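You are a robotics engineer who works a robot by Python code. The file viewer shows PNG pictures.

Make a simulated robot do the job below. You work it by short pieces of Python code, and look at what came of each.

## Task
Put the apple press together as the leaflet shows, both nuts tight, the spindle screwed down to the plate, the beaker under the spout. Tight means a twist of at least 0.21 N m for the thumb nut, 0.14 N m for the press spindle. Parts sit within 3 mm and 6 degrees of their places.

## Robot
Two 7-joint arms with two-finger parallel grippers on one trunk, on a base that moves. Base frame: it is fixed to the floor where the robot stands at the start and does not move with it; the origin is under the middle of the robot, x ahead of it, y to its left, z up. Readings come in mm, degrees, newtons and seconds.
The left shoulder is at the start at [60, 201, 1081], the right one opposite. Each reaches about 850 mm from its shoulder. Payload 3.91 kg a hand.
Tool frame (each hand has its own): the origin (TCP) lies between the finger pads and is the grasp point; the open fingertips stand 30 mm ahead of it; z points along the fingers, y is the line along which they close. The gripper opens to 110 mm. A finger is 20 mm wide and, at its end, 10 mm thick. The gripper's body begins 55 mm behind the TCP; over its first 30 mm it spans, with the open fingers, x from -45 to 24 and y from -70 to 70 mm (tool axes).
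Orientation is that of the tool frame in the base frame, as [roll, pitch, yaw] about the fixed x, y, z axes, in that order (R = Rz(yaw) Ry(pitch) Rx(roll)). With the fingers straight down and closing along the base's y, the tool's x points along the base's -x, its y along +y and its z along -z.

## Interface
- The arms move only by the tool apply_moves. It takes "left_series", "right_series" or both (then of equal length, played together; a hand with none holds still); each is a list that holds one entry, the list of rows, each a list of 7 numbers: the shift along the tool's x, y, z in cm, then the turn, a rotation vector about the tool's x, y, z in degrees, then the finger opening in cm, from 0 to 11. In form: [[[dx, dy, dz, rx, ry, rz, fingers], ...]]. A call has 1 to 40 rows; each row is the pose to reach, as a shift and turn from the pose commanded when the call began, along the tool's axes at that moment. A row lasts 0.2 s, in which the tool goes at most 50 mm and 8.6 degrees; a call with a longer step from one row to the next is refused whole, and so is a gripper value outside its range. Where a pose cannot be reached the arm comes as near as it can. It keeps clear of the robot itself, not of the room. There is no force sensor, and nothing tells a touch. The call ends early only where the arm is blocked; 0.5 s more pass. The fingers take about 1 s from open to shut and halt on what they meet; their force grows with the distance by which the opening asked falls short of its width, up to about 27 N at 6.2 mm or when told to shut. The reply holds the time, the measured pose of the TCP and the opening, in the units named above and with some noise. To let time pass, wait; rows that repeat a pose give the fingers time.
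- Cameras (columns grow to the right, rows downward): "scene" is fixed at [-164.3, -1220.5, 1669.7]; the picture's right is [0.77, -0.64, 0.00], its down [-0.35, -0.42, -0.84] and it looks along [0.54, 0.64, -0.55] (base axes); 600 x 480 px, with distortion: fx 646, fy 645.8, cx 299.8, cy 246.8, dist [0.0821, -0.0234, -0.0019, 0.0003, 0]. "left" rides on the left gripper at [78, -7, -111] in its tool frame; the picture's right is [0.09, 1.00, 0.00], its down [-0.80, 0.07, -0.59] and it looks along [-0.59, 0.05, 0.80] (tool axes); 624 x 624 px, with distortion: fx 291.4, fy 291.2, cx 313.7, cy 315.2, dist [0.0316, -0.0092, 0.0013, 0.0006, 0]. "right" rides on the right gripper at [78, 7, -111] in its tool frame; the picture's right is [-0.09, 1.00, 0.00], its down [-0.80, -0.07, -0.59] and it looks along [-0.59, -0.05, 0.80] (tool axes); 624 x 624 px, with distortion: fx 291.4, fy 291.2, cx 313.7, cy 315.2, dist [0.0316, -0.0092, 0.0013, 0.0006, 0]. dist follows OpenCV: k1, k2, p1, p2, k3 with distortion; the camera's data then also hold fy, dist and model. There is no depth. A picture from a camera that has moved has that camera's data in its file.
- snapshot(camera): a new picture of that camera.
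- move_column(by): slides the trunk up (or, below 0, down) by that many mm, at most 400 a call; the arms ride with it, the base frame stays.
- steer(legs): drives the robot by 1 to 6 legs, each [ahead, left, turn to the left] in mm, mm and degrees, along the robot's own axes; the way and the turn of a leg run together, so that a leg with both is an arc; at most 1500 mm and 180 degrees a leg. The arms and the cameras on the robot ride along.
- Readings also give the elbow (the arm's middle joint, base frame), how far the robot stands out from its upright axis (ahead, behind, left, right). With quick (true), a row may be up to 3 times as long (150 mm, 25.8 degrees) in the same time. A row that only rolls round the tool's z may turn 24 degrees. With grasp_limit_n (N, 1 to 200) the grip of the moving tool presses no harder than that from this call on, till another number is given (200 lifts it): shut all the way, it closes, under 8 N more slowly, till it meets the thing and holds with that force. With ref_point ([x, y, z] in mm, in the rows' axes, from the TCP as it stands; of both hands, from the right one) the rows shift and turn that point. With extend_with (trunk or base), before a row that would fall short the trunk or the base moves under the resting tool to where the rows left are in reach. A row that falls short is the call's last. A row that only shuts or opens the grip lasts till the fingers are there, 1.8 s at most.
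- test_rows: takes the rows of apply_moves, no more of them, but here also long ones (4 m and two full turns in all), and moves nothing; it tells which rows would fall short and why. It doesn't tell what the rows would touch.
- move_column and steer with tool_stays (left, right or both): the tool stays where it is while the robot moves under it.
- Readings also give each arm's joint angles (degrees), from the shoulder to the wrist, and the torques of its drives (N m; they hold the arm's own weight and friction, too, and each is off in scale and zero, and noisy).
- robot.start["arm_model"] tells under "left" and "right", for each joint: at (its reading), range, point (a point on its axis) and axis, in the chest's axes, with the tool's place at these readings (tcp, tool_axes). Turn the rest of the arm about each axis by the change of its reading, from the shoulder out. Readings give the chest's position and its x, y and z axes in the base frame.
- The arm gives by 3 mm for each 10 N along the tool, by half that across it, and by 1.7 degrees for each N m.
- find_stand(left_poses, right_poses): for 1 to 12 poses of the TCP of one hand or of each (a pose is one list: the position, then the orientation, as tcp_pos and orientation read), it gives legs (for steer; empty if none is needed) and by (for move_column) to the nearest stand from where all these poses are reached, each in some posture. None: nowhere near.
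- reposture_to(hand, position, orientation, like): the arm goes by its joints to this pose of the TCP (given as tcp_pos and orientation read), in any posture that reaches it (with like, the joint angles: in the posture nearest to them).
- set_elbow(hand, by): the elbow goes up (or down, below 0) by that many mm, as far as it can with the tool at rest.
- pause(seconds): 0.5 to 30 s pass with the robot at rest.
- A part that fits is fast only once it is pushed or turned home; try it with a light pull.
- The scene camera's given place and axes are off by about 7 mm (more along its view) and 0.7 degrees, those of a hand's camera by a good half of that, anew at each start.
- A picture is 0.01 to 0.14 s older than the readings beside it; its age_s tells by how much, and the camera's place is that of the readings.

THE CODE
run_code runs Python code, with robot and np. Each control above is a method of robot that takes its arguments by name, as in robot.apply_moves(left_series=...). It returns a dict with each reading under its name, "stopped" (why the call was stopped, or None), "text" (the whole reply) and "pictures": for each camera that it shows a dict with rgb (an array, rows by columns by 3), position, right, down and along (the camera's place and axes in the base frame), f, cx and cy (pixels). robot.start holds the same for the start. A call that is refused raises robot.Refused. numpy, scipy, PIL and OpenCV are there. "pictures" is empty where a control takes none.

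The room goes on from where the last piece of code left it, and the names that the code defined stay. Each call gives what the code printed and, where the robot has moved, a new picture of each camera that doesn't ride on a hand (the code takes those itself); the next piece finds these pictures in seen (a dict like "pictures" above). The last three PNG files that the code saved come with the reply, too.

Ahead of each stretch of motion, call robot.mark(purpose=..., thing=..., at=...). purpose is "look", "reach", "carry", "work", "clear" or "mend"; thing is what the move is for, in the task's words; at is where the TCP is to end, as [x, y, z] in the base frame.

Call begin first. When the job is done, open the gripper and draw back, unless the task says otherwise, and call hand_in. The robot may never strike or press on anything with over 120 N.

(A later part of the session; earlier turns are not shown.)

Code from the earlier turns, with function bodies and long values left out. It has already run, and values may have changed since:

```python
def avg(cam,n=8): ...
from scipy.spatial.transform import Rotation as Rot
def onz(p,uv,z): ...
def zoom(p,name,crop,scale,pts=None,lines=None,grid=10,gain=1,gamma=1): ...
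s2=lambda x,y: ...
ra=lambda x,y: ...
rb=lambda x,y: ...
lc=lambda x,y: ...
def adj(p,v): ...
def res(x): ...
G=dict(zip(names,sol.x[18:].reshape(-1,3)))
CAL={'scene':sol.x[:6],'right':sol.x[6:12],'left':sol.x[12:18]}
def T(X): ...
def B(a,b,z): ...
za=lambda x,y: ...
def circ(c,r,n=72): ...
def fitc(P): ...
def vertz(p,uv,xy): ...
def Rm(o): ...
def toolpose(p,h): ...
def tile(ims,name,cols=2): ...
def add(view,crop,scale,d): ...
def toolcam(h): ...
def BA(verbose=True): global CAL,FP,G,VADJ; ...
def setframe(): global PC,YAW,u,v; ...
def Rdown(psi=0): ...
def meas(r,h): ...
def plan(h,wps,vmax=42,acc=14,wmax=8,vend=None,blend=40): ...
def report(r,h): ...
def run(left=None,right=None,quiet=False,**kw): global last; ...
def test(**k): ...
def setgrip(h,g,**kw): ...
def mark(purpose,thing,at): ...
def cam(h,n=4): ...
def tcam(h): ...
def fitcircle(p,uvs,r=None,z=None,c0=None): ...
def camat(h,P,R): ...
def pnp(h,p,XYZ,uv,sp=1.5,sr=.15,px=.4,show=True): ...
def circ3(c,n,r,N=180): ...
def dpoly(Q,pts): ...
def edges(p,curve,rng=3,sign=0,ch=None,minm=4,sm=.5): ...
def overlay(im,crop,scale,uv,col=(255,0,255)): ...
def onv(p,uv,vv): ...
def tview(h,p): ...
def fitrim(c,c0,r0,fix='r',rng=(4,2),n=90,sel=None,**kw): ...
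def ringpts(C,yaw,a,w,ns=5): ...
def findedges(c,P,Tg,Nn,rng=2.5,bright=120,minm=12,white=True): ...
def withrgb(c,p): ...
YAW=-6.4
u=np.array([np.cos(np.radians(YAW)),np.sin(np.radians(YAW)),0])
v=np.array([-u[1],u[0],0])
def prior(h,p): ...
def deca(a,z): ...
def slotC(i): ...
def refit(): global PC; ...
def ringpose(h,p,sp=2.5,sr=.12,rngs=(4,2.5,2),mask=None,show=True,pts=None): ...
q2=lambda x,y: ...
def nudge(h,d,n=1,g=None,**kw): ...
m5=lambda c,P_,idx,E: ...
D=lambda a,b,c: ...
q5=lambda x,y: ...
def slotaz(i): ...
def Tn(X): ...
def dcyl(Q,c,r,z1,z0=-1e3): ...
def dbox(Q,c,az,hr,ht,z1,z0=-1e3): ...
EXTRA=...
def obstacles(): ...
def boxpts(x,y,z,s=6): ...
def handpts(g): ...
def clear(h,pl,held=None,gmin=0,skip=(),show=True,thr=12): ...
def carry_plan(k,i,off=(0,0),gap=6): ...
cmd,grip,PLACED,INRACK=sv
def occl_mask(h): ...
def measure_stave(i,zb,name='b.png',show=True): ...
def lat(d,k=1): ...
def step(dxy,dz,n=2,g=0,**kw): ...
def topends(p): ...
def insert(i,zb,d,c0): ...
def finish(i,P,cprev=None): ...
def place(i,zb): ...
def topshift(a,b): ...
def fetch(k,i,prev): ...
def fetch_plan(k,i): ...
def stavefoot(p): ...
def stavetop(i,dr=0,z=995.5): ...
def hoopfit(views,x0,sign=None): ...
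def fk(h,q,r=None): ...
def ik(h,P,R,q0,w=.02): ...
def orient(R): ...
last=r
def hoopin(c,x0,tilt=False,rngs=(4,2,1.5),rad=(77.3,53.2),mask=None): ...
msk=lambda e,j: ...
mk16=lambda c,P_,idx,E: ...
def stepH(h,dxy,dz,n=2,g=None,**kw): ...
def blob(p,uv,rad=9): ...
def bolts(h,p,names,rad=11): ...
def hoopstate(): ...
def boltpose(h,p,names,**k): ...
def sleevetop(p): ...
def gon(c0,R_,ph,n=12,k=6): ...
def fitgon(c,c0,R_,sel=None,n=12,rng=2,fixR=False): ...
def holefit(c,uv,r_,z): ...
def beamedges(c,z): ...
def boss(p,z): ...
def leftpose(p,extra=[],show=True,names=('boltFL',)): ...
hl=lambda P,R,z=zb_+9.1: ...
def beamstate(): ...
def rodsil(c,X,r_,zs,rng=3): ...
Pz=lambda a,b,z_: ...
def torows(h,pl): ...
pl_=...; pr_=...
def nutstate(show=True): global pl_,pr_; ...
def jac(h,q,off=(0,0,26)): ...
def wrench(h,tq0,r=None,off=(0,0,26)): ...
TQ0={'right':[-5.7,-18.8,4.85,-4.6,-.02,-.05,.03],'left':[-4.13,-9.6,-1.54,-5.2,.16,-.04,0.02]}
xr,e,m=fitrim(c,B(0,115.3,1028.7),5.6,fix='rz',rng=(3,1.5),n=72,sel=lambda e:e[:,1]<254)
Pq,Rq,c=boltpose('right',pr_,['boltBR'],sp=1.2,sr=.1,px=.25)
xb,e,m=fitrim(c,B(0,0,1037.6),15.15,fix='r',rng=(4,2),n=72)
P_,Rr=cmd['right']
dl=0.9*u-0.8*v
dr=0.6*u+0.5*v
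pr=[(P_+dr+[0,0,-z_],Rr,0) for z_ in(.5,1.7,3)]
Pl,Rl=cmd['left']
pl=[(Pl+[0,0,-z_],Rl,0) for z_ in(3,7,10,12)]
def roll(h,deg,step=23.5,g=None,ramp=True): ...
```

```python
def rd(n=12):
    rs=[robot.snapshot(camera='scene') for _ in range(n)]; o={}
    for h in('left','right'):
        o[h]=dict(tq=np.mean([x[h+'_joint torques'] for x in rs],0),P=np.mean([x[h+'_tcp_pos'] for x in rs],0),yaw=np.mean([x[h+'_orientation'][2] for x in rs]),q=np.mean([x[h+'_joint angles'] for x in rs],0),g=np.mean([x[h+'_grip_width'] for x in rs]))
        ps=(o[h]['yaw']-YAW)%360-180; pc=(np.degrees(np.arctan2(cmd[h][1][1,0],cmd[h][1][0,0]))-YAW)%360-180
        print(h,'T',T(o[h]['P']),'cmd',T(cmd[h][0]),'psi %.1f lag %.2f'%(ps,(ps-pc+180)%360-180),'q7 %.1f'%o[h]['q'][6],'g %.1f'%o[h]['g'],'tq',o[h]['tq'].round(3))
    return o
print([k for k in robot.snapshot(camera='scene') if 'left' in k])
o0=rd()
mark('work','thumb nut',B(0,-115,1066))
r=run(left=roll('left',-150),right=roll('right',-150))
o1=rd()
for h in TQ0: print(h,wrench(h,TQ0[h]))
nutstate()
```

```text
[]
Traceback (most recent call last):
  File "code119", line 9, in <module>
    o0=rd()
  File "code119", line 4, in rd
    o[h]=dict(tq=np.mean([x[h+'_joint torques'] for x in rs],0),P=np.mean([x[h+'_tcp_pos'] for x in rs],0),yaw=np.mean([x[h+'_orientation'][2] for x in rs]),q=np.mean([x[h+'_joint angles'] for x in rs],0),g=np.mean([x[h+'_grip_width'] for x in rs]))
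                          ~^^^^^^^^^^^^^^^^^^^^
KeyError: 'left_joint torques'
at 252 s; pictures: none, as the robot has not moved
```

```python
print(list(robot.snapshot(camera='scene').keys()))
mark('work','thumb nut',B(0,-115,1066))
r=run(left=roll('left',-150),right=roll('right',-150))
for h in TQ0: print(h,wrench(h,TQ0[h]))
nutstate()
```

```text
['stopped', 'text', 'taken', 'pictures']
rows 8 clock 254.2
left T=[   0.5  115.1 1067. ] psi=-14.9 err=[ 0.3 -0.2  1.5] rot=[-0.03 -0.1   0.1 ] grip=29.1 q=[-39.7, 28.7, -25.7, 92.6, -7.8, 66.9, 5.2] tq=[-3.47, -10.48, 1.09, -4.95, -0.04, -0.02, -0.02]
right T=[   1.25 -114.95 1067.4 ] psi=40.2 err=[-0.15  0.05  1.9 ] rot=[ 0.06 -0.08  0.2 ] grip=28.8 q=[-2.9, 27.4, 22.9, 93.1, -30.2, 72.6, -4.3] tq=[-4.71, -13.68, 2.13, -3.67, 0.0, -0.32, 0.03]
right [-1.16 -0.6  10.54]
left [-0.06 -0.48 -0.88]
left nut hole in tool [-0.78  0.1  18.4   4.07] 0.06
   boss [  -0.24    0.65 1037.32] 0.09 tool [   0.44  115.48 1066.83]
right nut hole in tool [-0.76 -0.07 18.4   4.03] 0.1
at 254 s; pictures: scene, b.png
```

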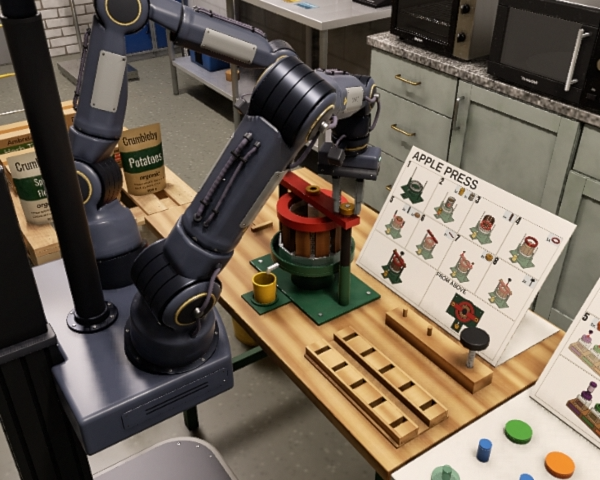

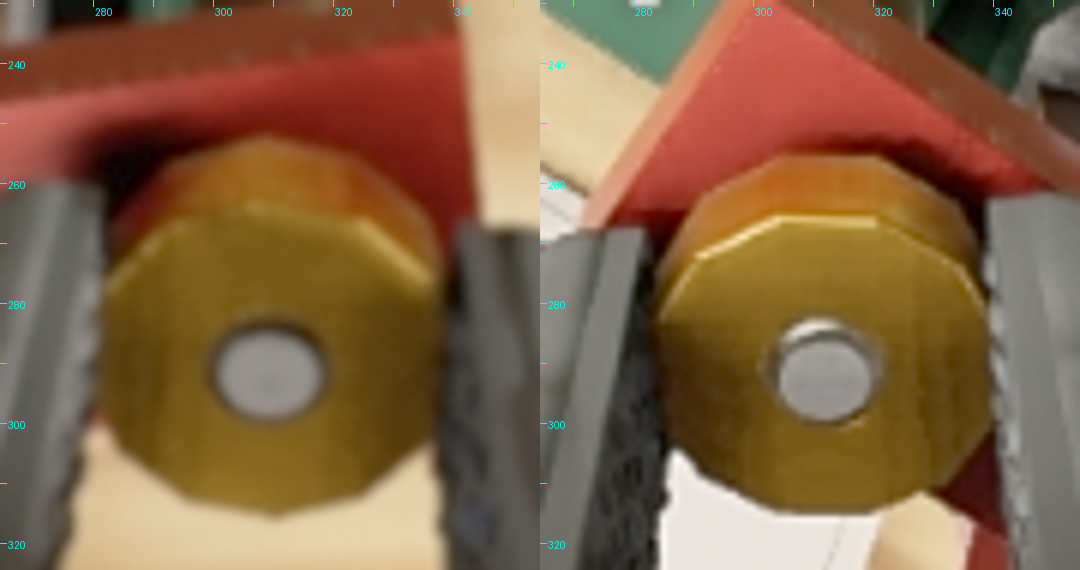

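```python
pl=roll('left',-165); pr=roll('right',-165)
rr=test(left=pl,right=pr)
if 'every row' in rr['text']:
    r=run(left=pl,right=pr)
    nutstate()
```

```text
every row is in reach
rows 9 clock 256.4
left T=[   2.45  115.72 1067.1 ] psi=179.9 err=[2.25 0.42 1.6 ] rot=[-0.1  0.1 -0.1] grip=29.1 q=[-16.2, 27.1, 6.6, 92.3, -22.8, 70.3, -147.9] tq=[-2.82, -11.68, 1.61, -4.6, -0.37, 0.1, 0.01]
right T=[   1.25 -114.95 1066.8 ] psi=-124.8 err=[-0.15  0.05  1.3 ] rot=[0.06 0.08 0.2 ] grip=28.8 q=[-25.6, 26.3, -8.2, 92.8, -16.5, 68.4, 149.4] tq=[-4.61, -15.32, 0.61, -5.74, -0.42, -0.71, 0.02]
left nut hole in tool [ 0.18  0.15 18.4   5.12] 0.16
   boss [   0.23    0.3  1037.23] 0.13 tool [   1.27  115.62 1066.8 ]
right nut hole in tool [ 0.4   0.21 18.4   5.41] 0.35
   boss [   1.      1.11 1036.35] 0.07 tool [   1.44 -114.93 1066.53]
at 256 s; pictures: scene, b.png
```

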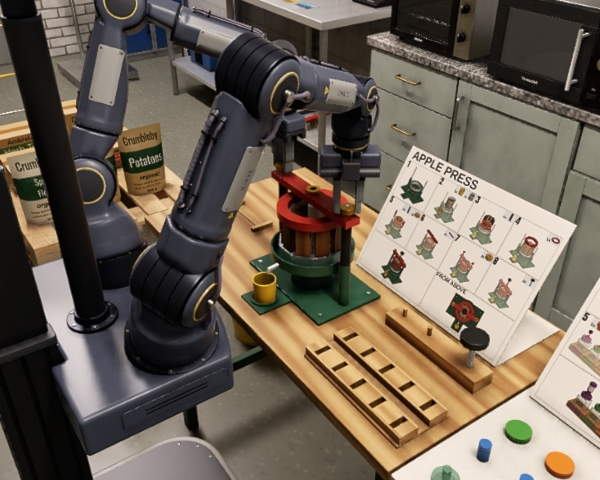

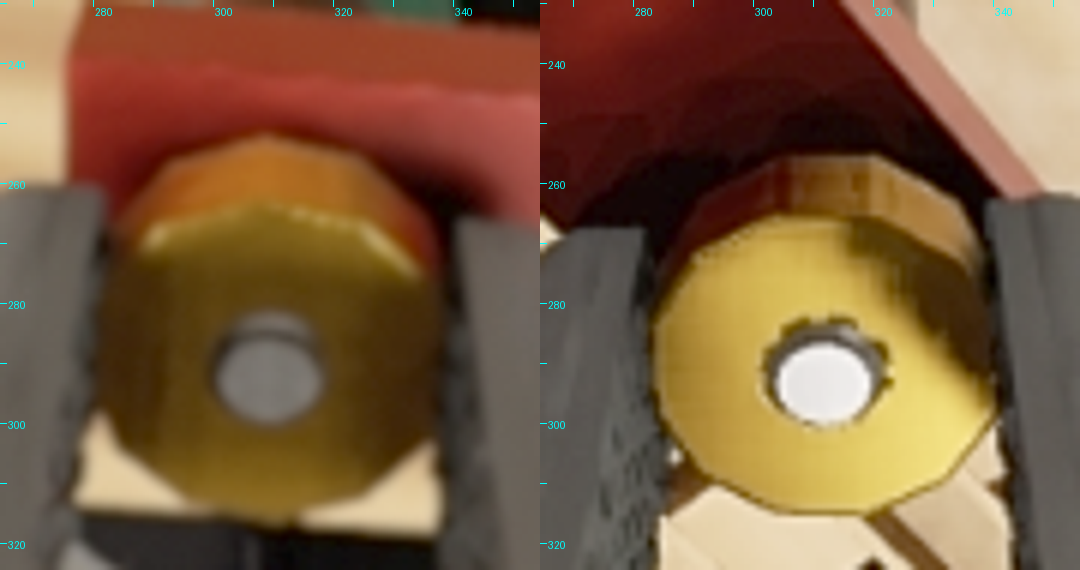

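```python
def rodtop(h,p,z0):
    t_=tview(h,p); best=None
    for z_ in np.arange(z0-1.5,z0+1.6,.5):
        try: x,e,m=fitrim(t_,[-.3,0,z_],4.05,fix='rz',rng=(1.5,1.),n=48)
        except Exception: continue
        if len(e)>25 and(best is None or m/len(e)<best[1]): best=(x,m/len(e),m,len(e))
    x=best[0]; cp=t_['position']; x0={'left':-.45,'right':-.15}[h]; s=(x0-cp[0])/(x[0]-cp[0]); X=cp+s*(x[:3]-cp)
    print(h,'rod top in tool',X,'res %.2f n %d'%best[2:]); return X,t_
ims=[]
for h,p in(('left',pl_),('right',pr_)):
    X,t_=rodtop(h,p,16.8); ims.append(zoom(t_,None,(290,272,330,312),12,gamma=.65,lines=[circ(X,4.05)]))
tile(ims,'b.png')
s_=adj(avg('scene'),CAL['scene']); zoom(s_,'c.png',(265,150,375,240),9,lines=[circ(B(0,-115,1028.7),15.5),circ(B(0,115,1028.7),15.5)]);
```

```text
left rod top in tool [-0.45  0.11 16.94] res 0.11 n 49
right rod top in tool [-0.15 -0.02 16.8 ] res 0.09 n 49
at 256 s; pictures: b.png, c.png
```

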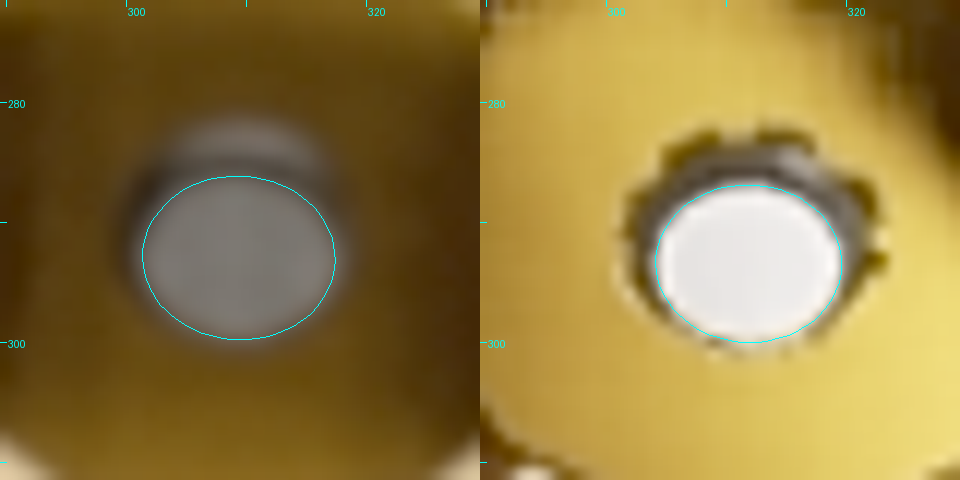

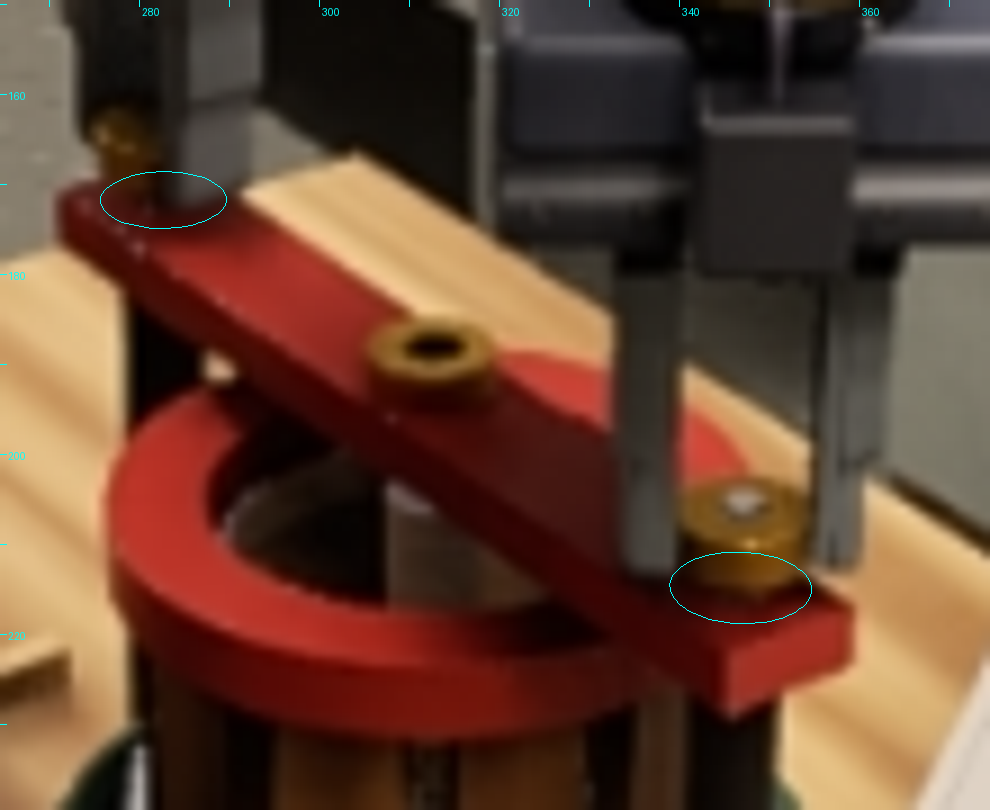

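```python
def back(h,deg,dz,g):
    P_,R_=cmd[h]; n=int(np.ceil((deg-8-8)/23.8)); s=[8]+list(8+(deg-16)*np.arange(1,n+1)/n)+[deg]
    return [(P_+[0,0,dz],Rot.from_rotvec([0,0,np.radians(x)]).as_matrix()@R_,g) for x in s]
def both(g,**kw): return run(left=[(cmd['left'][0],cmd['left'][1],g)],right=[(cmd['right'][0],cmd['right'][1],g)],quiet=True,**kw)
rr=test(left=back('left',330,-.8,40),right=back('right',330,-.5,40))
if 'every row' in rr['text']:
    mark('work','thumb nut',cmd['right'][0])
    both(40)
    r=run(left=back('left',330,-.8,40),right=back('right',330,-.5,40))
    nutstate()
    for h,p in(('left',pl_),('right',pr_)): rodtop(h,p,15.5)
```

```text
every row is in reach
rows 16 clock 262.2
left T=[   0.97  115.45 1064.2 ] psi=149.9 err=[ 0.77  0.15 -0.5 ] rot=[-0.21  0.24 -0.1 ] grip=40.0 q=[-63.6, 44.2, -67.4, 92.9, 21.7, 69.5, 145.3] tq=[-3.75, -10.25, -2.31, -4.64, 0.16, -0.01, 0.03]
right T=[   2.42 -113.71 1063.8 ] psi=-155.2 err=[ 1.02  1.29 -1.2 ] rot=[ 0.01  0.22 -0.2 ] grip=40.1 q=[17.3, 36.6, 54.4, 92.9, -45.9, 81.9, -156.8] tq=[-5.52, -18.12, 4.87, -4.42, -0.02, 0.02, 0.03]
left nut hole in tool [ 0.18  0.68 18.4   5.02] 0.23
   boss [  -0.28   -0.78 1037.79] 0.1 tool [   0.08  115.3  1065.12]
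right nut hole in tool [-1.69  0.64 18.4   5.12] 0.27
   boss [   0.79    1.18 1036.8 ] 0.1 tool [   1.96 -113.97 1064.73]
left rod top in tool [-0.45  0.73 16.36] res 0.22 n 46
right rod top in tool [-0.15  0.84 13.59] res 0.26 n 49
at 262 s; pictures: scene, b.png
```

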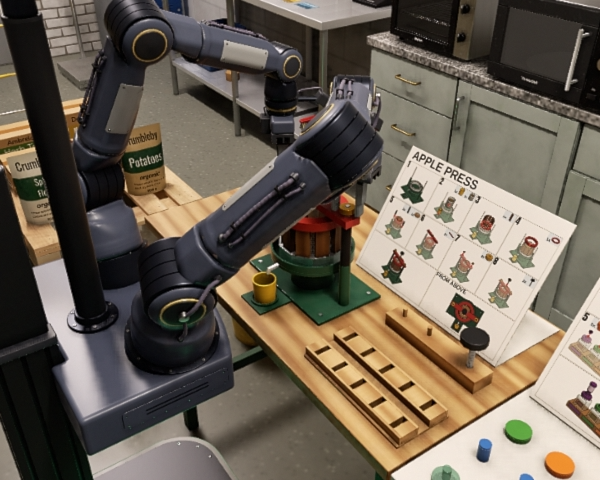

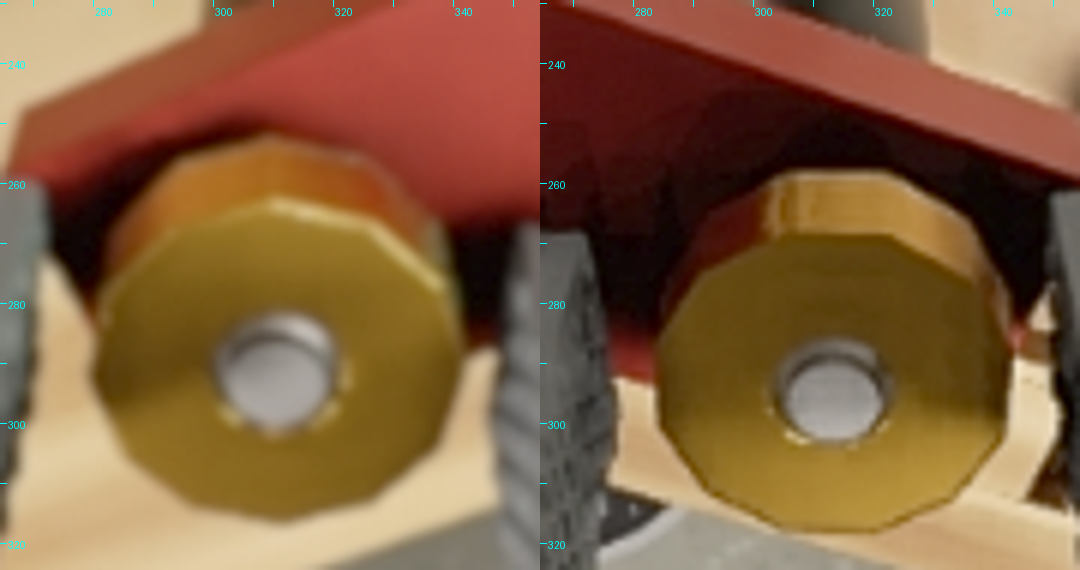

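```python
Pl,Rl=cmd['left']; P_,Rr=cmd['right']; P_=P_-0.8*u-0.5*v
pl=[(Pl,Rl,34),(Pl,Rl,0)]; pr=[(P_,Rr,34),(P_,Rr,0)]
r=run(left=pl,right=pr,grasp_limit_n=20)
nutstate(False)
for h,p in(('left',pl_),('right',pr_)): rodtop(h,p,15.)
r=run(left=roll('left',-330),right=roll('right',-330))
nutstate()
for h,p in(('left',pl_),('right',pr_)): rodtop(h,p,14.5)
```

```text
rows 2 clock 264.0
left T=[   1.85  115.65 1065.6 ] psi=149.9 err=[1.65 0.35 0.9 ] rot=[ 0.  -0.  -0.1] grip=31.0 q=[-63.8, 44.3, -67.4, 92.9, 21.6, 69.3, 145.4] tq=[-4.05, -9.91, -2.31, -5.68, 0.28, -0.24, 0.05]
right T=[   0.3  -115.46 1064.8 ] psi=-155.1 err=[-0.3   0.04 -0.2 ] rot=[-0.13  0.05 -0.1 ] grip=31.2 q=[17.4, 36.3, 54.4, 93.3, -46.0, 81.8, -156.8] tq=[-5.76, -18.79, 5.07, -4.9, -0.18, -0.15, 0.04]
left nut hole in tool [-0.34  0.27 18.4   4.93] 0.15
   boss [   0.13    0.28 1038.36] 0.1 tool [   0.73  115.43 1065.7 ]
right nut hole in tool [-1.49 -0.31 18.4   4.12] 0.07
   boss [   0.13    1.32 1037.71] 0.1 tool [   0.18 -115.1  1065.29]
left rod top in tool [-0.45  0.08 15.16] res 0.19 n 41
right rod top in tool [-0.15 -0.1  16.09] res 0.12 n 46
rows 16 clock 267.8
left T=[   3.1   114.38 1065.6 ] psi=179.7 err=[ 2.9  -0.92  0.9 ] rot=[ 0.   0.1 -0.3] grip=29.1 q=[-15.5, 27.0, 7.5, 92.8, -23.5, 69.9, -147.6] tq=[-3.51, -12.67, 2.39, -5.05, -0.15, 0.67, -0.02]
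right T=[   1.46 -115.03 1062.8 ] psi=-125.1 err=[ 0.86  0.47 -2.2 ] rot=[ 0.03  0.22 -0.1 ] grip=29.0 q=[-26.6, 26.4, -9.6, 93.3, -16.0, 67.8, 149.6] tq=[-5.98, -16.72, 2.43, -7.1, 0.05, -0.45, -0.04]
left nut hole in tool [-1.78  0.12 18.4   5.02] 0.19
   boss [  -0.51   -0.43 1037.81] 0.14 tool [   1.6   114.96 1065.15]
right nut hole in tool [-1.21  0.   18.4   5.81] 0.46
   boss [   0.41    1.16 1036.73] 0.11 tool [   1.04 -114.92 1063.96]
left rod top in tool [-0.45  0.1  13.24] res 0.17 n 46
right rod top in tool [-0.15 -0.04 13.75] res 0.08 n 49
at 268 s; pictures: scene, b.png
```

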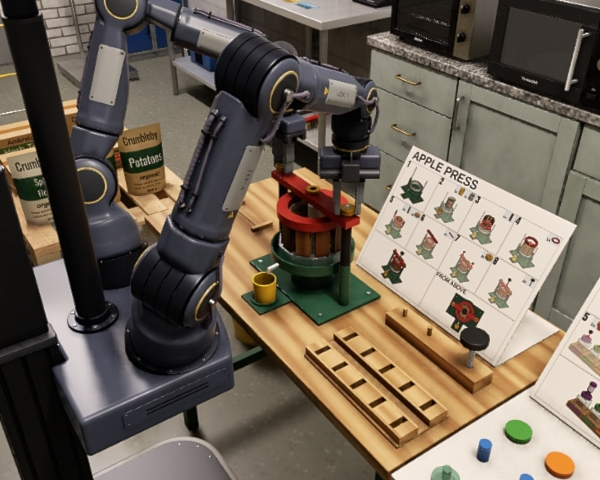

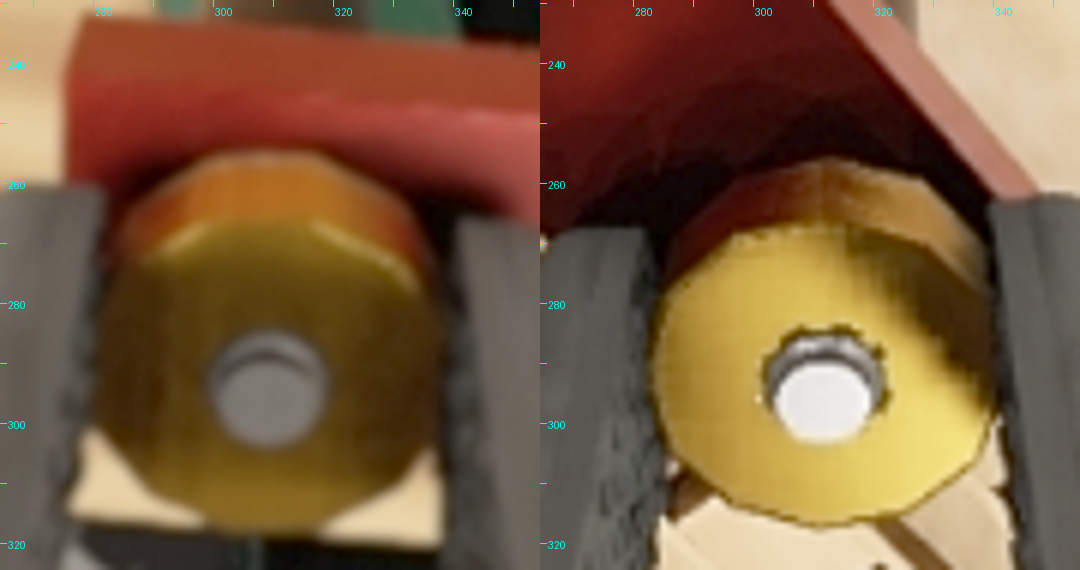

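```python
def cycle(deg=315,dzl=-1.3,dzr=-1.3,parts=(315,),z0=13):
    mark('work','thumb nut',cmd['right'][0]+[0,0,dzr])
    both(38)
    pl=back('left',deg,dzl,38); pr=back('right',deg,dzr,38)
    r=run(left=pl+[(pl[-1][0],pl[-1][1],0)],right=pr+[(pr[-1][0],pr[-1][1],0)])
    nutstate(False)
    for a in parts:
        r=run(left=roll('left',-a),right=roll('right',-a))
        if r['stopped'] or max(abs(r[h+'_joint torques'][6]) for h in cmd)>.15: break
    nutstate()
    for h,p in(('left',pl_),('right',pr_)): rodtop(h,p,z0)
cycle(z0=12.3)
```

```text
rows 16 clock 274.6
left T=[   2.66  113.83 1064.7 ] psi=135.0 err=[ 2.46 -1.47  1.3 ] rot=[ 0. -0. -0.] grip=29.3 q=[-62.4, 42.0, -63.6, 92.8, 18.1, 68.3, 133.7] tq=[-4.78, -9.6, -1.3, -5.01, 0.53, 0.13, 0.02]
right T=[   0.94 -115.79 1063.  ] psi=-169.8 err=[ 0.34 -0.29 -0.7 ] rot=[0.24 0.35 0.2 ] grip=29.1 q=[16.1, 35.1, 51.6, 93.4, -44.2, 80.3, -143.6] tq=[-4.9, -19.39, 4.33, -4.38, -0.16, 0.59, 0.01]
left nut hole in tool [-1.05  0.19 18.4   5.22] 0.27
   boss [   0.35   -0.42 1036.94] 0.1 tool [   1.48  114.32 1064.3 ]
right nut hole in tool [-1.63 -0.19 18.4   5.32] 0.36
   boss [   0.49    1.22 1037.37] 0.1 tool [   1.08 -115.17 1063.8 ]
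rows 15 clock 278.0
left T=[   2.83  115.86 1064.2 ] psi=179.7 err=[2.63 0.56 0.8 ] rot=[ 0.2 -0.1 -0.3] grip=29.3 q=[-15.2, 27.1, 8.1, 93.1, -23.8, 69.7, -147.1] tq=[-3.77, -12.5, 2.54, -4.19, -0.01, 0.63, 0.05]
right T=[   0.19 -116.28 1063.3 ] psi=-125.2 err=[-0.41 -0.78 -0.4 ] rot=[-0.06 -0.08 -0.2 ] grip=29.1 q=[-26.6, 26.2, -9.6, 93.8, -16.2, 67.2, 149.7] tq=[-5.14, -16.66, 0.64, -6.55, -0.26, 0.58, 0.01]
left nut hole in tool [-1.79  0.24 18.4   5.27] 0.25
   boss [  -0.4     0.02 1037.22] 0.13 tool [   1.27  115.5  1063.79]
right nut hole in tool [-0.92  0.01 18.4   5.78] 0.35
   boss [   0.08    0.94 1037.49] 0.1 tool [   0.4  -115.16 1063.06]
left rod top in tool [-0.45  0.14 13.03] res 0.16 n 45
right rod top in tool [-0.15 -0.01 12.45] res 0.01 n 49
at 278 s; pictures: scene, b.png
```

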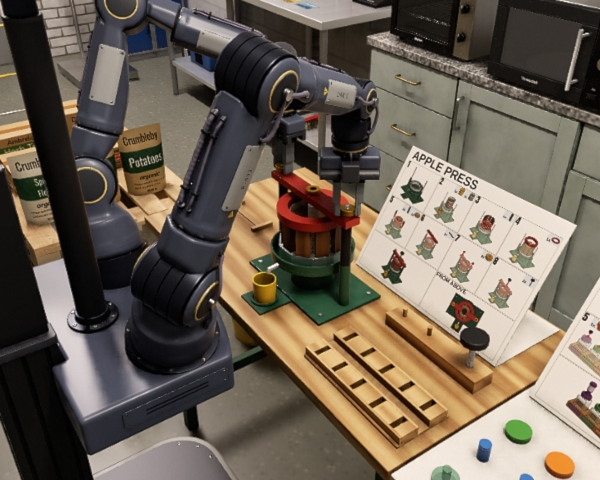

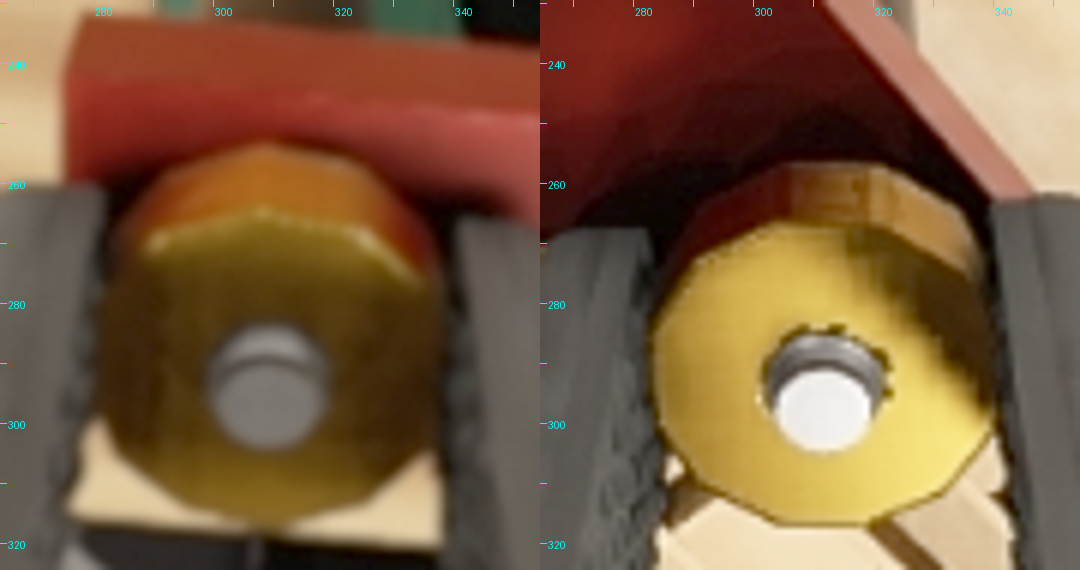

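```python
cycle(parts=(115,100,100),dzl=-1.3,dzr=-1.3,z0=11.3)
```

```text
rows 16 clock 283.9
left T=[   1.48  115.41 1062.1 ] psi=135.2 err=[ 1.28  0.11 -0.  ] rot=[0.07 0.07 0.2 ] grip=29.2 q=[-62.1, 41.9, -63.1, 93.1, 17.8, 68.0, 134.0] tq=[-4.92, -9.7, -1.59, -4.18, 0.21, 0.58, 0.01]
right T=[   1.33 -115.65 1062.7 ] psi=-169.8 err=[ 0.73 -0.15  0.3 ] rot=[-0.12  0.08  0.2 ] grip=29.1 q=[16.2, 34.9, 51.6, 93.8, -44.3, 80.0, -143.3] tq=[-4.97, -19.72, 4.23, -4.35, -0.42, 0.6, 0.01]
left nut hole in tool [-1.08 -0.25 18.4   4.85] 0.22
   boss [  -0.45    0.67 1037.46] 0.11 tool [   0.83  115.39 1062.5 ]
right nut hole in tool [-0.97 -0.19 18.4   5.49] 0.5
   boss [   0.67    1.62 1037.09] 0.13 tool [   0.58 -115.12 1062.81]
rows 6 clock 285.8
left T=[   0.88  114.44 1061.7 ] psi=19.5 err=[ 0.68 -0.86 -0.4 ] rot=[-0.03  0.09 -0.5 ] grip=29.2 q=[-45.2, 30.7, -33.8, 93.2, -3.3, 65.9, 35.9] tq=[-4.29, -10.84, 0.0, -7.33, -0.08, -0.63, -0.03]
right T=[  -0.01 -114.49 1061.5 ] psi=75.0 err=[-0.61  1.01 -0.9 ] rot=[ 0.07 -0.12 -0.  ] grip=29.1 q=[1.6, 28.6, 28.9, 93.8, -33.1, 72.9, -36.7] tq=[-4.25, -18.66, 2.35, -4.43, -0.13, 1.28, 0.07]
rows 6 clock 287.4
left T=[   2.24  115.79 1061.7 ] psi=-80.2 err=[ 2.04  0.49 -0.4 ] rot=[ 0.49  0.09 -0.2 ] grip=29.2 q=[-30.2, 27.5, -12.5, 93.2, -14.8, 67.1, -54.5] tq=[-5.24, -12.86, 2.69, -6.74, 0.27, -0.71, -0.05]
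right T=[   2.31 -116.34 1062.1 ] psi=-25.0 err=[ 1.71 -0.84 -0.3 ] rot=[-0.08 -0.18 -0.  ] grip=29.1 q=[-11.2, 26.4, 11.1, 93.8, -25.5, 69.6, 57.1] tq=[-6.39, -16.78, 3.12, -3.71, 0.7, 0.97, 0.02]
rows 6 clock 289.3
left T=[   2.75  114.85 1060.8 ] psi=-180.0 err=[ 2.55 -0.45 -1.3 ] rot=[ 0.1  0.1 -0. ] grip=29.2 q=[-16.2, 27.3, 6.6, 93.1, -23.2, 69.4, -147.4] tq=[-5.44, -15.05, 3.14, -6.64, 0.35, 0.12, 0.08]
right T=[   1.04 -115.78 1061.8 ] psi=-124.9 err=[ 0.44 -0.28 -0.6 ] rot=[-0.14 -0.02  0.1 ] grip=29.1 q=[-26.2, 26.3, -9.3, 93.9, -16.3, 67.2, 149.6] tq=[-6.05, -19.43, 1.77, -6.84, -0.26, 0.25, -0.04]
left nut hole in tool [-3.87  0.22 18.4   5.52] 0.39
   boss [  -0.14    0.07 1037.86] 0.12 tool [   1.06  115.33 1061.72]
right nut hole in tool [-0.17 -0.05 18.4   5.83] 0.36
   boss [   0.82    0.93 1037.48] 0.08 tool [   0.95 -115.77 1061.95]
left rod top in tool [-0.45  0.07 10.67] res 0.16 n 41
right rod top in tool [-0.15 -0.1  12.41] res 0.07 n 49
at 289 s; pictures: scene, b.png
```

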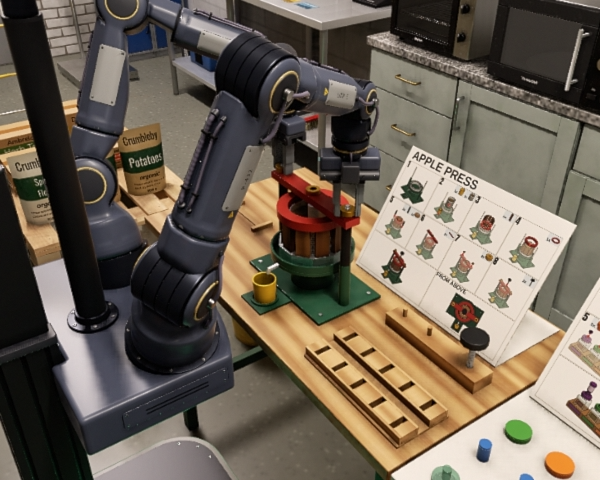

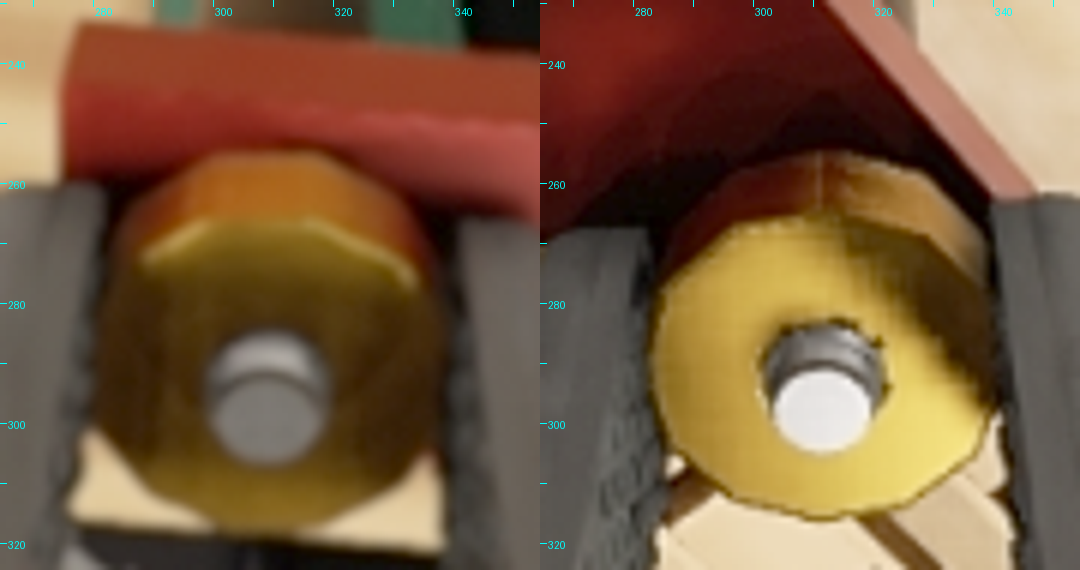

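```python
cycle(parts=(70,70,70,60,45),dzl=-1.6,dzr=-1.2,z0=10.3)
```

```text
rows 16 clock 296.1
left T=[   1.84  114.84 1061.3 ] psi=135.0 err=[ 1.64 -0.46  0.8 ] rot=[ 0.07  0.07 -0.  ] grip=29.4 q=[-61.6, 41.7, -62.3, 93.4, 17.4, 67.4, 134.2] tq=[-4.54, -9.97, -1.66, -3.97, 0.06, 0.62, 0.06]
right T=[   1.03 -114.78 1062.5 ] psi=-169.9 err=[0.43 0.72 1.3 ] rot=[-0.1  -0.02  0.1 ] grip=29.0 q=[16.0, 35.1, 51.3, 93.7, -44.4, 79.9, -143.2] tq=[-4.2, -17.9, 3.49, -3.9, -0.18, 0.48, -0.01]
left nut hole in tool [-0.89 -0.32 18.4   4.81] 0.32
   boss [   0.04    0.01 1037.75] 0.1 tool [   1.06  115.06 1061.04]
right nut hole in tool [-2.1  -0.23 18.4   5.45] 0.36
   boss [  -0.06    1.63 1037.18] 0.11 tool [   0.68 -114.75 1061.68]
rows 4 clock 297.3
left T=[   1.54  114.81 1061.1 ] psi=64.8 err=[ 1.34 -0.49  0.6 ] rot=[-0.05  0.13 -0.2 ] grip=29.4 q=[-52.1, 33.9, -44.8, 93.3, 3.9, 65.6, 75.1] tq=[-3.55, -11.36, -0.92, -6.38, -0.21, -0.33, 0.03]
right T=[   0.94 -114.89 1062.2 ] psi=120.0 err=[0.34 0.61 1.  ] rot=[ 0.14 -0.04 -0.  ] grip=29.0 q=[7.9, 30.7, 38.1, 93.8, -37.4, 75.3, -78.6] tq=[-5.59, -18.42, 3.61, -3.98, 0.27, 0.71, 0.0]
rows 4 clock 298.5
left T=[   1.42  115.   1060.8 ] psi=-5.4 err=[ 1.22 -0.3   0.3 ] rot=[ 0.23  0.28 -0.4 ] grip=29.4 q=[-40.3, 29.4, -26.9, 93.4, -7.2, 65.8, 14.0] tq=[-3.77, -10.74, 0.15, -6.33, -0.3, -0.36, 0.06]
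right T=[   0.86 -115.9  1061.1 ] psi=49.9 err=[ 0.26 -0.4  -0.1 ] rot=[ 0.01 -0.14 -0.1 ] grip=29.0 q=[-0.6, 28.0, 25.6, 94.0, -31.7, 72.0, -12.9] tq=[-4.76, -17.79, 3.62, -4.21, 0.34, 0.7, -0.04]
rows 4 clock 299.9
left T=[   1.59  115.32 1061.4 ] psi=-74.8 err=[1.39 0.02 0.9 ] rot=[-0.1  -0.03  0.2 ] grip=31.0 q=[-29.9, 27.5, -12.4, 93.3, -14.4, 66.8, -49.4] tq=[-3.58, -13.12, 0.99, -6.47, -0.48, -0.27, -0.19]
right T=[   0.91 -114.59 1060.8 ] psi=-19.9 err=[ 0.31  0.91 -0.4 ] rot=[ 0.09 -0.03  0.1 ] grip=30.9 q=[-10.8, 26.5, 11.5, 93.9, -25.4, 69.7, 52.0] tq=[-3.88, -17.4, 1.06, -5.84, -0.64, 0.35, 0.17]
left nut hole in tool [-0.98  0.04 18.4   5.62] 0.17
right nut hole in tool [-3.21 -0.15 18.4   5.47] 0.25
   boss [   1.03    1.41 1037.32] 0.1 tool [   0.09 -114.65 1061.37]
left rod top in tool [-0.45  0.11 10.75] res 0.07 n 49
right rod top in tool [-0.15  0.18  9.71] res 0.07 n 47
at 300 s; pictures: scene, b.png
```

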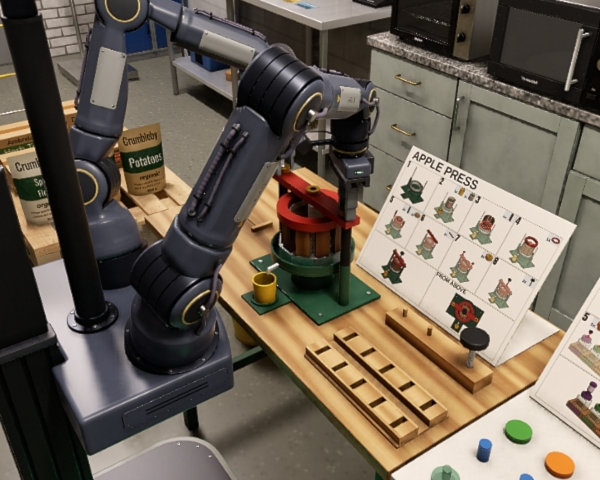

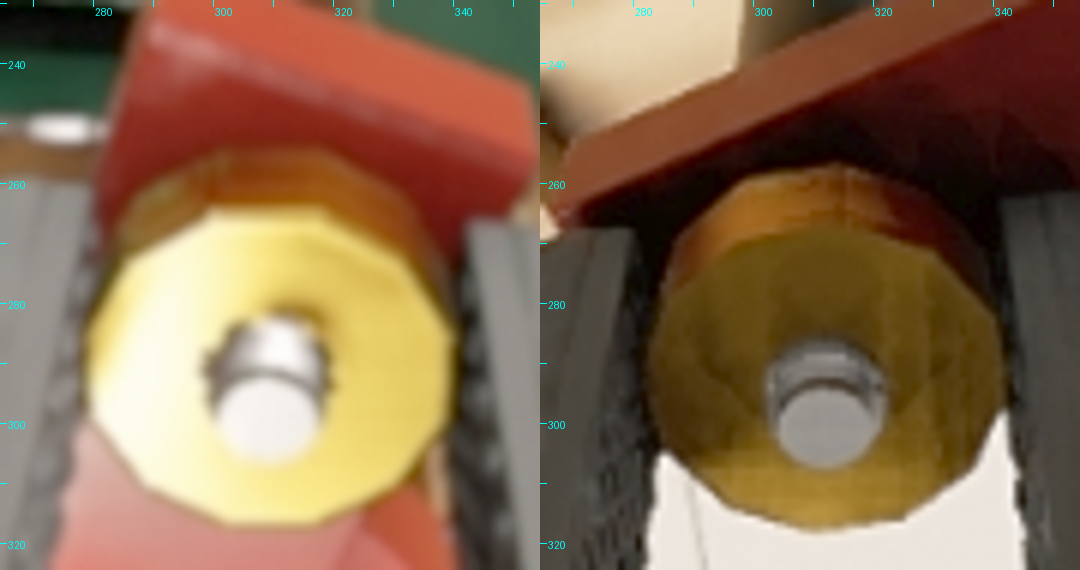

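```python
def nutphase(h,p,z=17.):
    t_=tview(h,p); y,e,m=fitgon(t_,np.array([-.3,0,z]),15.5,sel=lambda e:np.abs(e[:,0]-311)<24)
    R_=meas(last,h)[1]; d=R_@np.array([np.cos(np.radians(y[3])),np.sin(np.radians(y[3])),0]); az=np.degrees(np.arctan2(d[1],d[0]))%30
    print(h,'phase in tool %.1f  world %.1f  R %.2f res %.2f'%(y[3],az,y[2],m)); return y
for h,p in(('left',pl_),('right',pr_)): nutphase(h,p)
def tw(a,hs=('left','right'),**kw):
    r=run(**{h:roll(h,-a) for h in hs},quiet=True,**kw)
    for h in hs:
        print(h,'psi %.1f'%((r[h+'_orientation'][2]-YAW)%360-180),'grip',r[h+'_grip_width'],'tq',r[h+'_joint torques'][4:]); nutphase(h,avg(h,3))
    return r
r=tw(10,grasp_limit_n=200)
```

```text
left phase in tool 9.1  world 29.7  R 15.51 res 0.13
right phase in tool 9.1  world 24.6  R 16.04 res 0.07
left psi -84.9 grip 31.0 tq [-0.11, -0.54, -0.17]
left phase in tool 29.5  world 29.2  R 15.43 res 0.11
right psi -29.9 grip 30.8 tq [-0.16, 0.67, 0.13]
right phase in tool 28.9  world 24.8  R 16.05 res 0.08
at 301 s; pictures: scene
```

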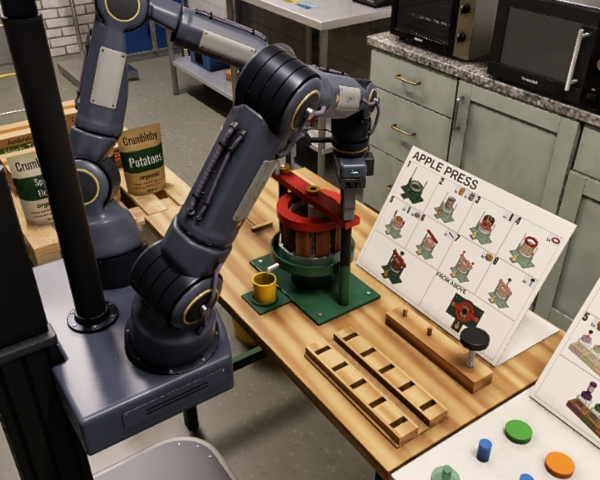

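```python
r=tw(27)
```

```text
left psi -111.5 grip 29.0 tq [0.14, 0.21, -0.24]
left phase in tool 5.6  world 26.5  R 15.39 res 0.09
right psi -56.7 grip 29.4 tq [0.09, 0.32, 0.17]
right phase in tool 5.8  world 21.1  R 15.73 res 0.44
at 302 s; pictures: scene
```

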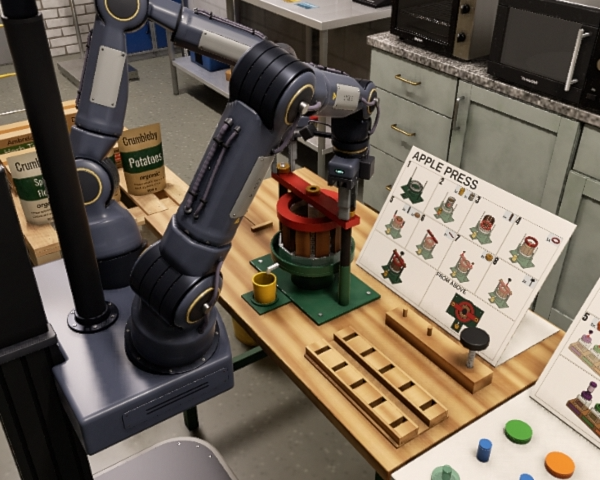

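```python
r=tw(6)
```

```text
left psi -117.2 grip 30.4 tq [-0.24, 0.08, -0.32]
left phase in tool 29.7  world 26.7  R 15.41 res 0.10
right psi -62.3 grip 29.9 tq [0.16, 0.46, 0.32]
right phase in tool 28.2  world 23.1  R 15.66 res 0.38
at 303 s; pictures: scene
```

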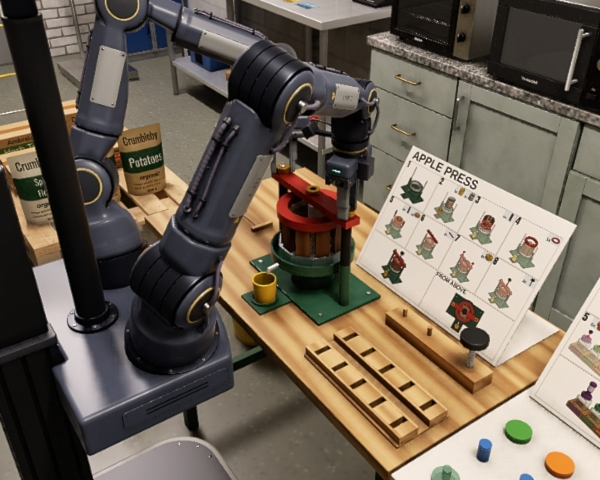

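```python
EXTRA['nutR']=lambda Q:dcyl(Q,(0,-115),16.5,1044,1028); EXTRA['nutL']=lambda Q:dcyl(Q,(0,115),16.5,1044,1028)
sp=T(G['sp']); print(sp)
Pl,Rl=cmd['left']; P_,Rr=cmd['right']
grip0=dict(grip); grip['left']=grip['right']=44
pl=plan('left',[dict(p=Pl+[0,0,38],b=15,v=22),dict(p=B(0,218,1140),R=Rdown(-165))],vmax=30,acc=12)
pr=plan('right',[dict(p=P_+[0,0,38],R=Rdown(-56),b=15,v=22,g=52),dict(p=B(25,-260,1090),R=Rdown(5),g=72,b=80),dict(p=B(sp[0],sp[1],965),R=Rdown(60))],vmax=42,acc=14,wmax=8.3)
print(len(pl),len(pr)); clear('left',pl,thr=20); clear('right',pr,thr=30); grip.update(grip0)
n=max(len(pl),len(pr)); rr=test(left=pl+[pl[-1]]*(n-len(pl)),right=pr)
if 'every row' in rr['text']:
    mark('clear','thumb nut',P_+[0,0,38]); both(44)
    mark('reach','press spindle',B(sp[0],sp[1],965))
    r=run(left=pl,right=pr)
    pr_,cr2=cam('right',4); pl_,cl2=cam('left',4)
    tile([zoom(cr2,None,(0,0,624,624),1,gamma=.8),zoom(cl2,None,(0,0,624,624),1)],'b.png')
```

```text
[  60.66 -415.48  901.37]
9 17
clearance {'postL': (16.6, 0), 'beam': (5.4, 0), 'nutL': (5.5, 0)}
clearance {'postR': (16.8, 0), 'slR': (23.9, 0), 'beam': (7.0, 0), 'nutR': (5.7, 0)}
every row is in reach
rows 17 clock 307.3
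left T=[   0.63  218.05 1140.7 ] psi=-165.1 err=[0.63 0.05 0.7 ] rot=[-0.07 -0.12 -0.1 ] grip=44.3 q=[-9.4, 16.9, 3.0, 86.1, -20.7, 82.0, -148.7] tq=[-3.87, -10.31, 2.36, -5.2, 0.11, -0.01, 0.08]
right T=[  61.43 -416.42  965.  ] psi=60.0 err=[ 0.77 -0.95  0.  ] rot=[ 0.05  0.09 -0.  ] grip=71.6 q=[30.3, 36.9, 15.1, 74.9, -30.9, 65.7, -66.9] tq=[-5.76, -22.9, 3.18, -4.92, 0.02, 0.11, -0.02]
at 307 s; pictures: scene, b.png
```

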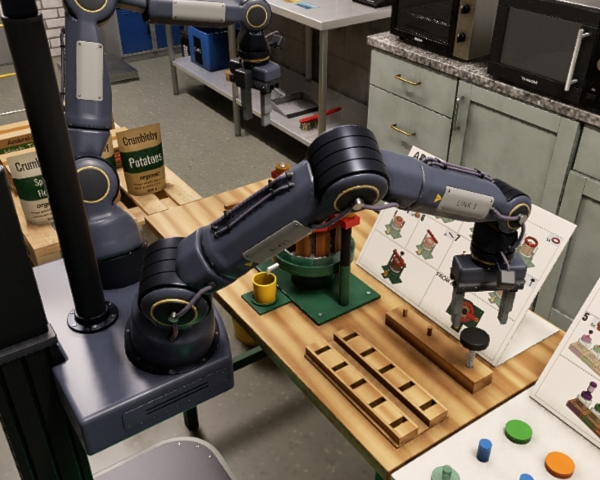

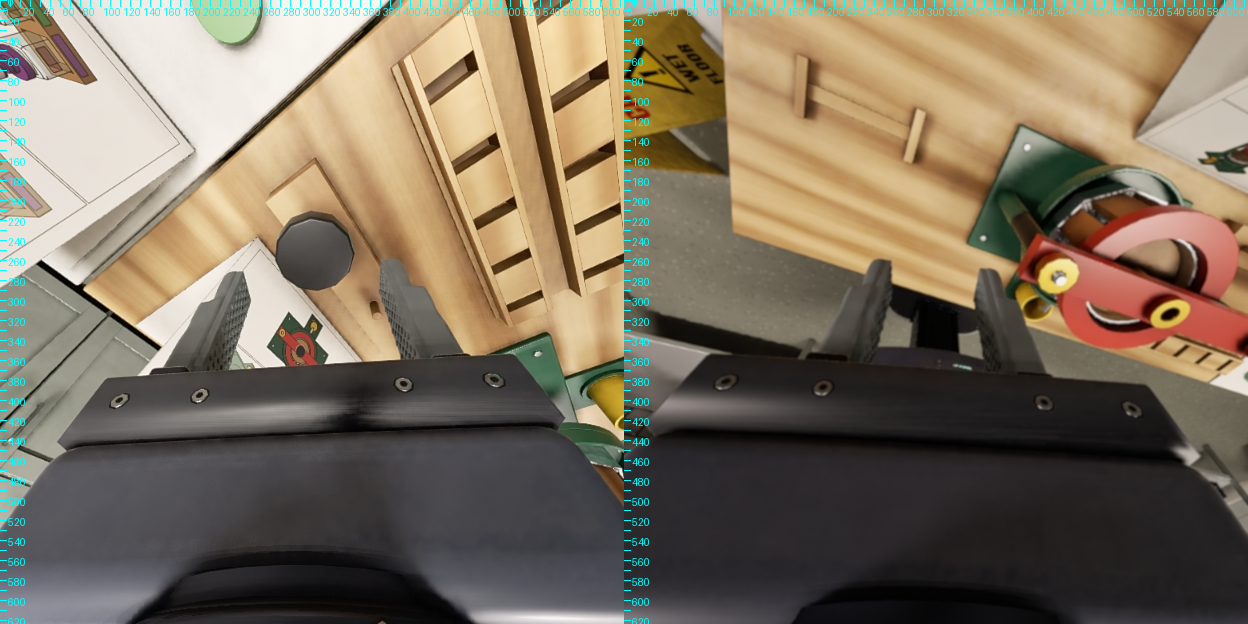

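```python
Pq,Rq,c=boltpose('right',pr_,['boltFR'],sp=1.,sr=.1,px=.3) if False else (*prior('right',pr_),None)
c=withrgb(camat('right',Pq,Rq),pr_); print(T(Pq))
c0=onz(c,(315,253),901.4)
y,e,m=fitgon(c,c0,25.3,sel=lambda e:e[:,1]>235); print(T(np.r_[y[:2],901.4]),y[2:],m)
s_=adj(avg('scene'),CAL['scene'])
tile([zoom(c,None,(265,200,365,300),6,gamma=.6,lines=[gon([y[0],y[1],901.4],y[2],y[3],12),gon([y[0],y[1],889.4],y[2],y[3],12)]),zoom(s_,None,(450,315,500,385),8.5,gamma=.7,lines=[gon([y[0],y[1],901.4],y[2],y[3],12),gon([y[0],y[1],889.4],y[2],y[3],12),circ([y[0],y[1],826.5],7)])],'b.png')
```

```text
[  60.96 -416.02  965.26]
[  60.96 -414.57  901.4 ] [26.15 23.39] 0.09270157918542479
at 307 s; pictures: b.png
```

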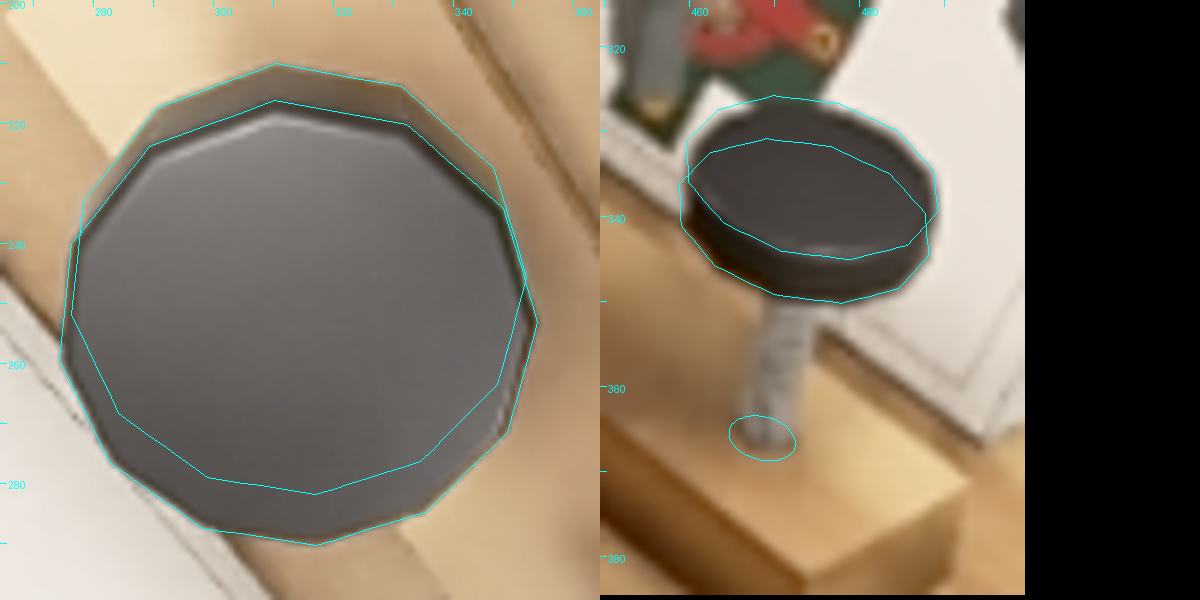

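```python
mark('reach','press spindle',B(60.6,-414.4,914))
pr=plan('right',[dict(p=B(60.6,-414.4,928),R=Rdown(67.5),g=66,b=8),dict(p=B(60.6,-414.4,914),g=62,v=9)],vmax=22,acc=10)
r=run(right=pr)
pr_,cr2=cam('right',4); ct=tview('right',pr_)
y,e,m=fitgon(ct,np.array([0,0,13.5]),26,sel=lambda e:e[:,1]>275); print('knob in tool',y,m)
zoom(ct,'b.png',(230,215,400,360),5,gamma=.6,lines=[gon([y[0],y[1],13.5],y[2],y[3],12)]);
```

```text
rows 5 clock 309.1
right T=[  60.77 -414.99  914.1 ] psi=67.3 err=[ 0.17 -0.59  0.1 ] rot=[-0.22 -0.02 -0.2 ] grip=66.5 q=[31.7, 41.3, 14.8, 77.2, -33.7, 59.2, -72.1] tq=[-6.58, -23.75, 3.14, -4.69, 0.04, 0.14, 0.0]
knob in tool [-0.05  0.46 26.24  7.87] 0.09097680140014347
at 309 s; pictures: scene, b.png
```

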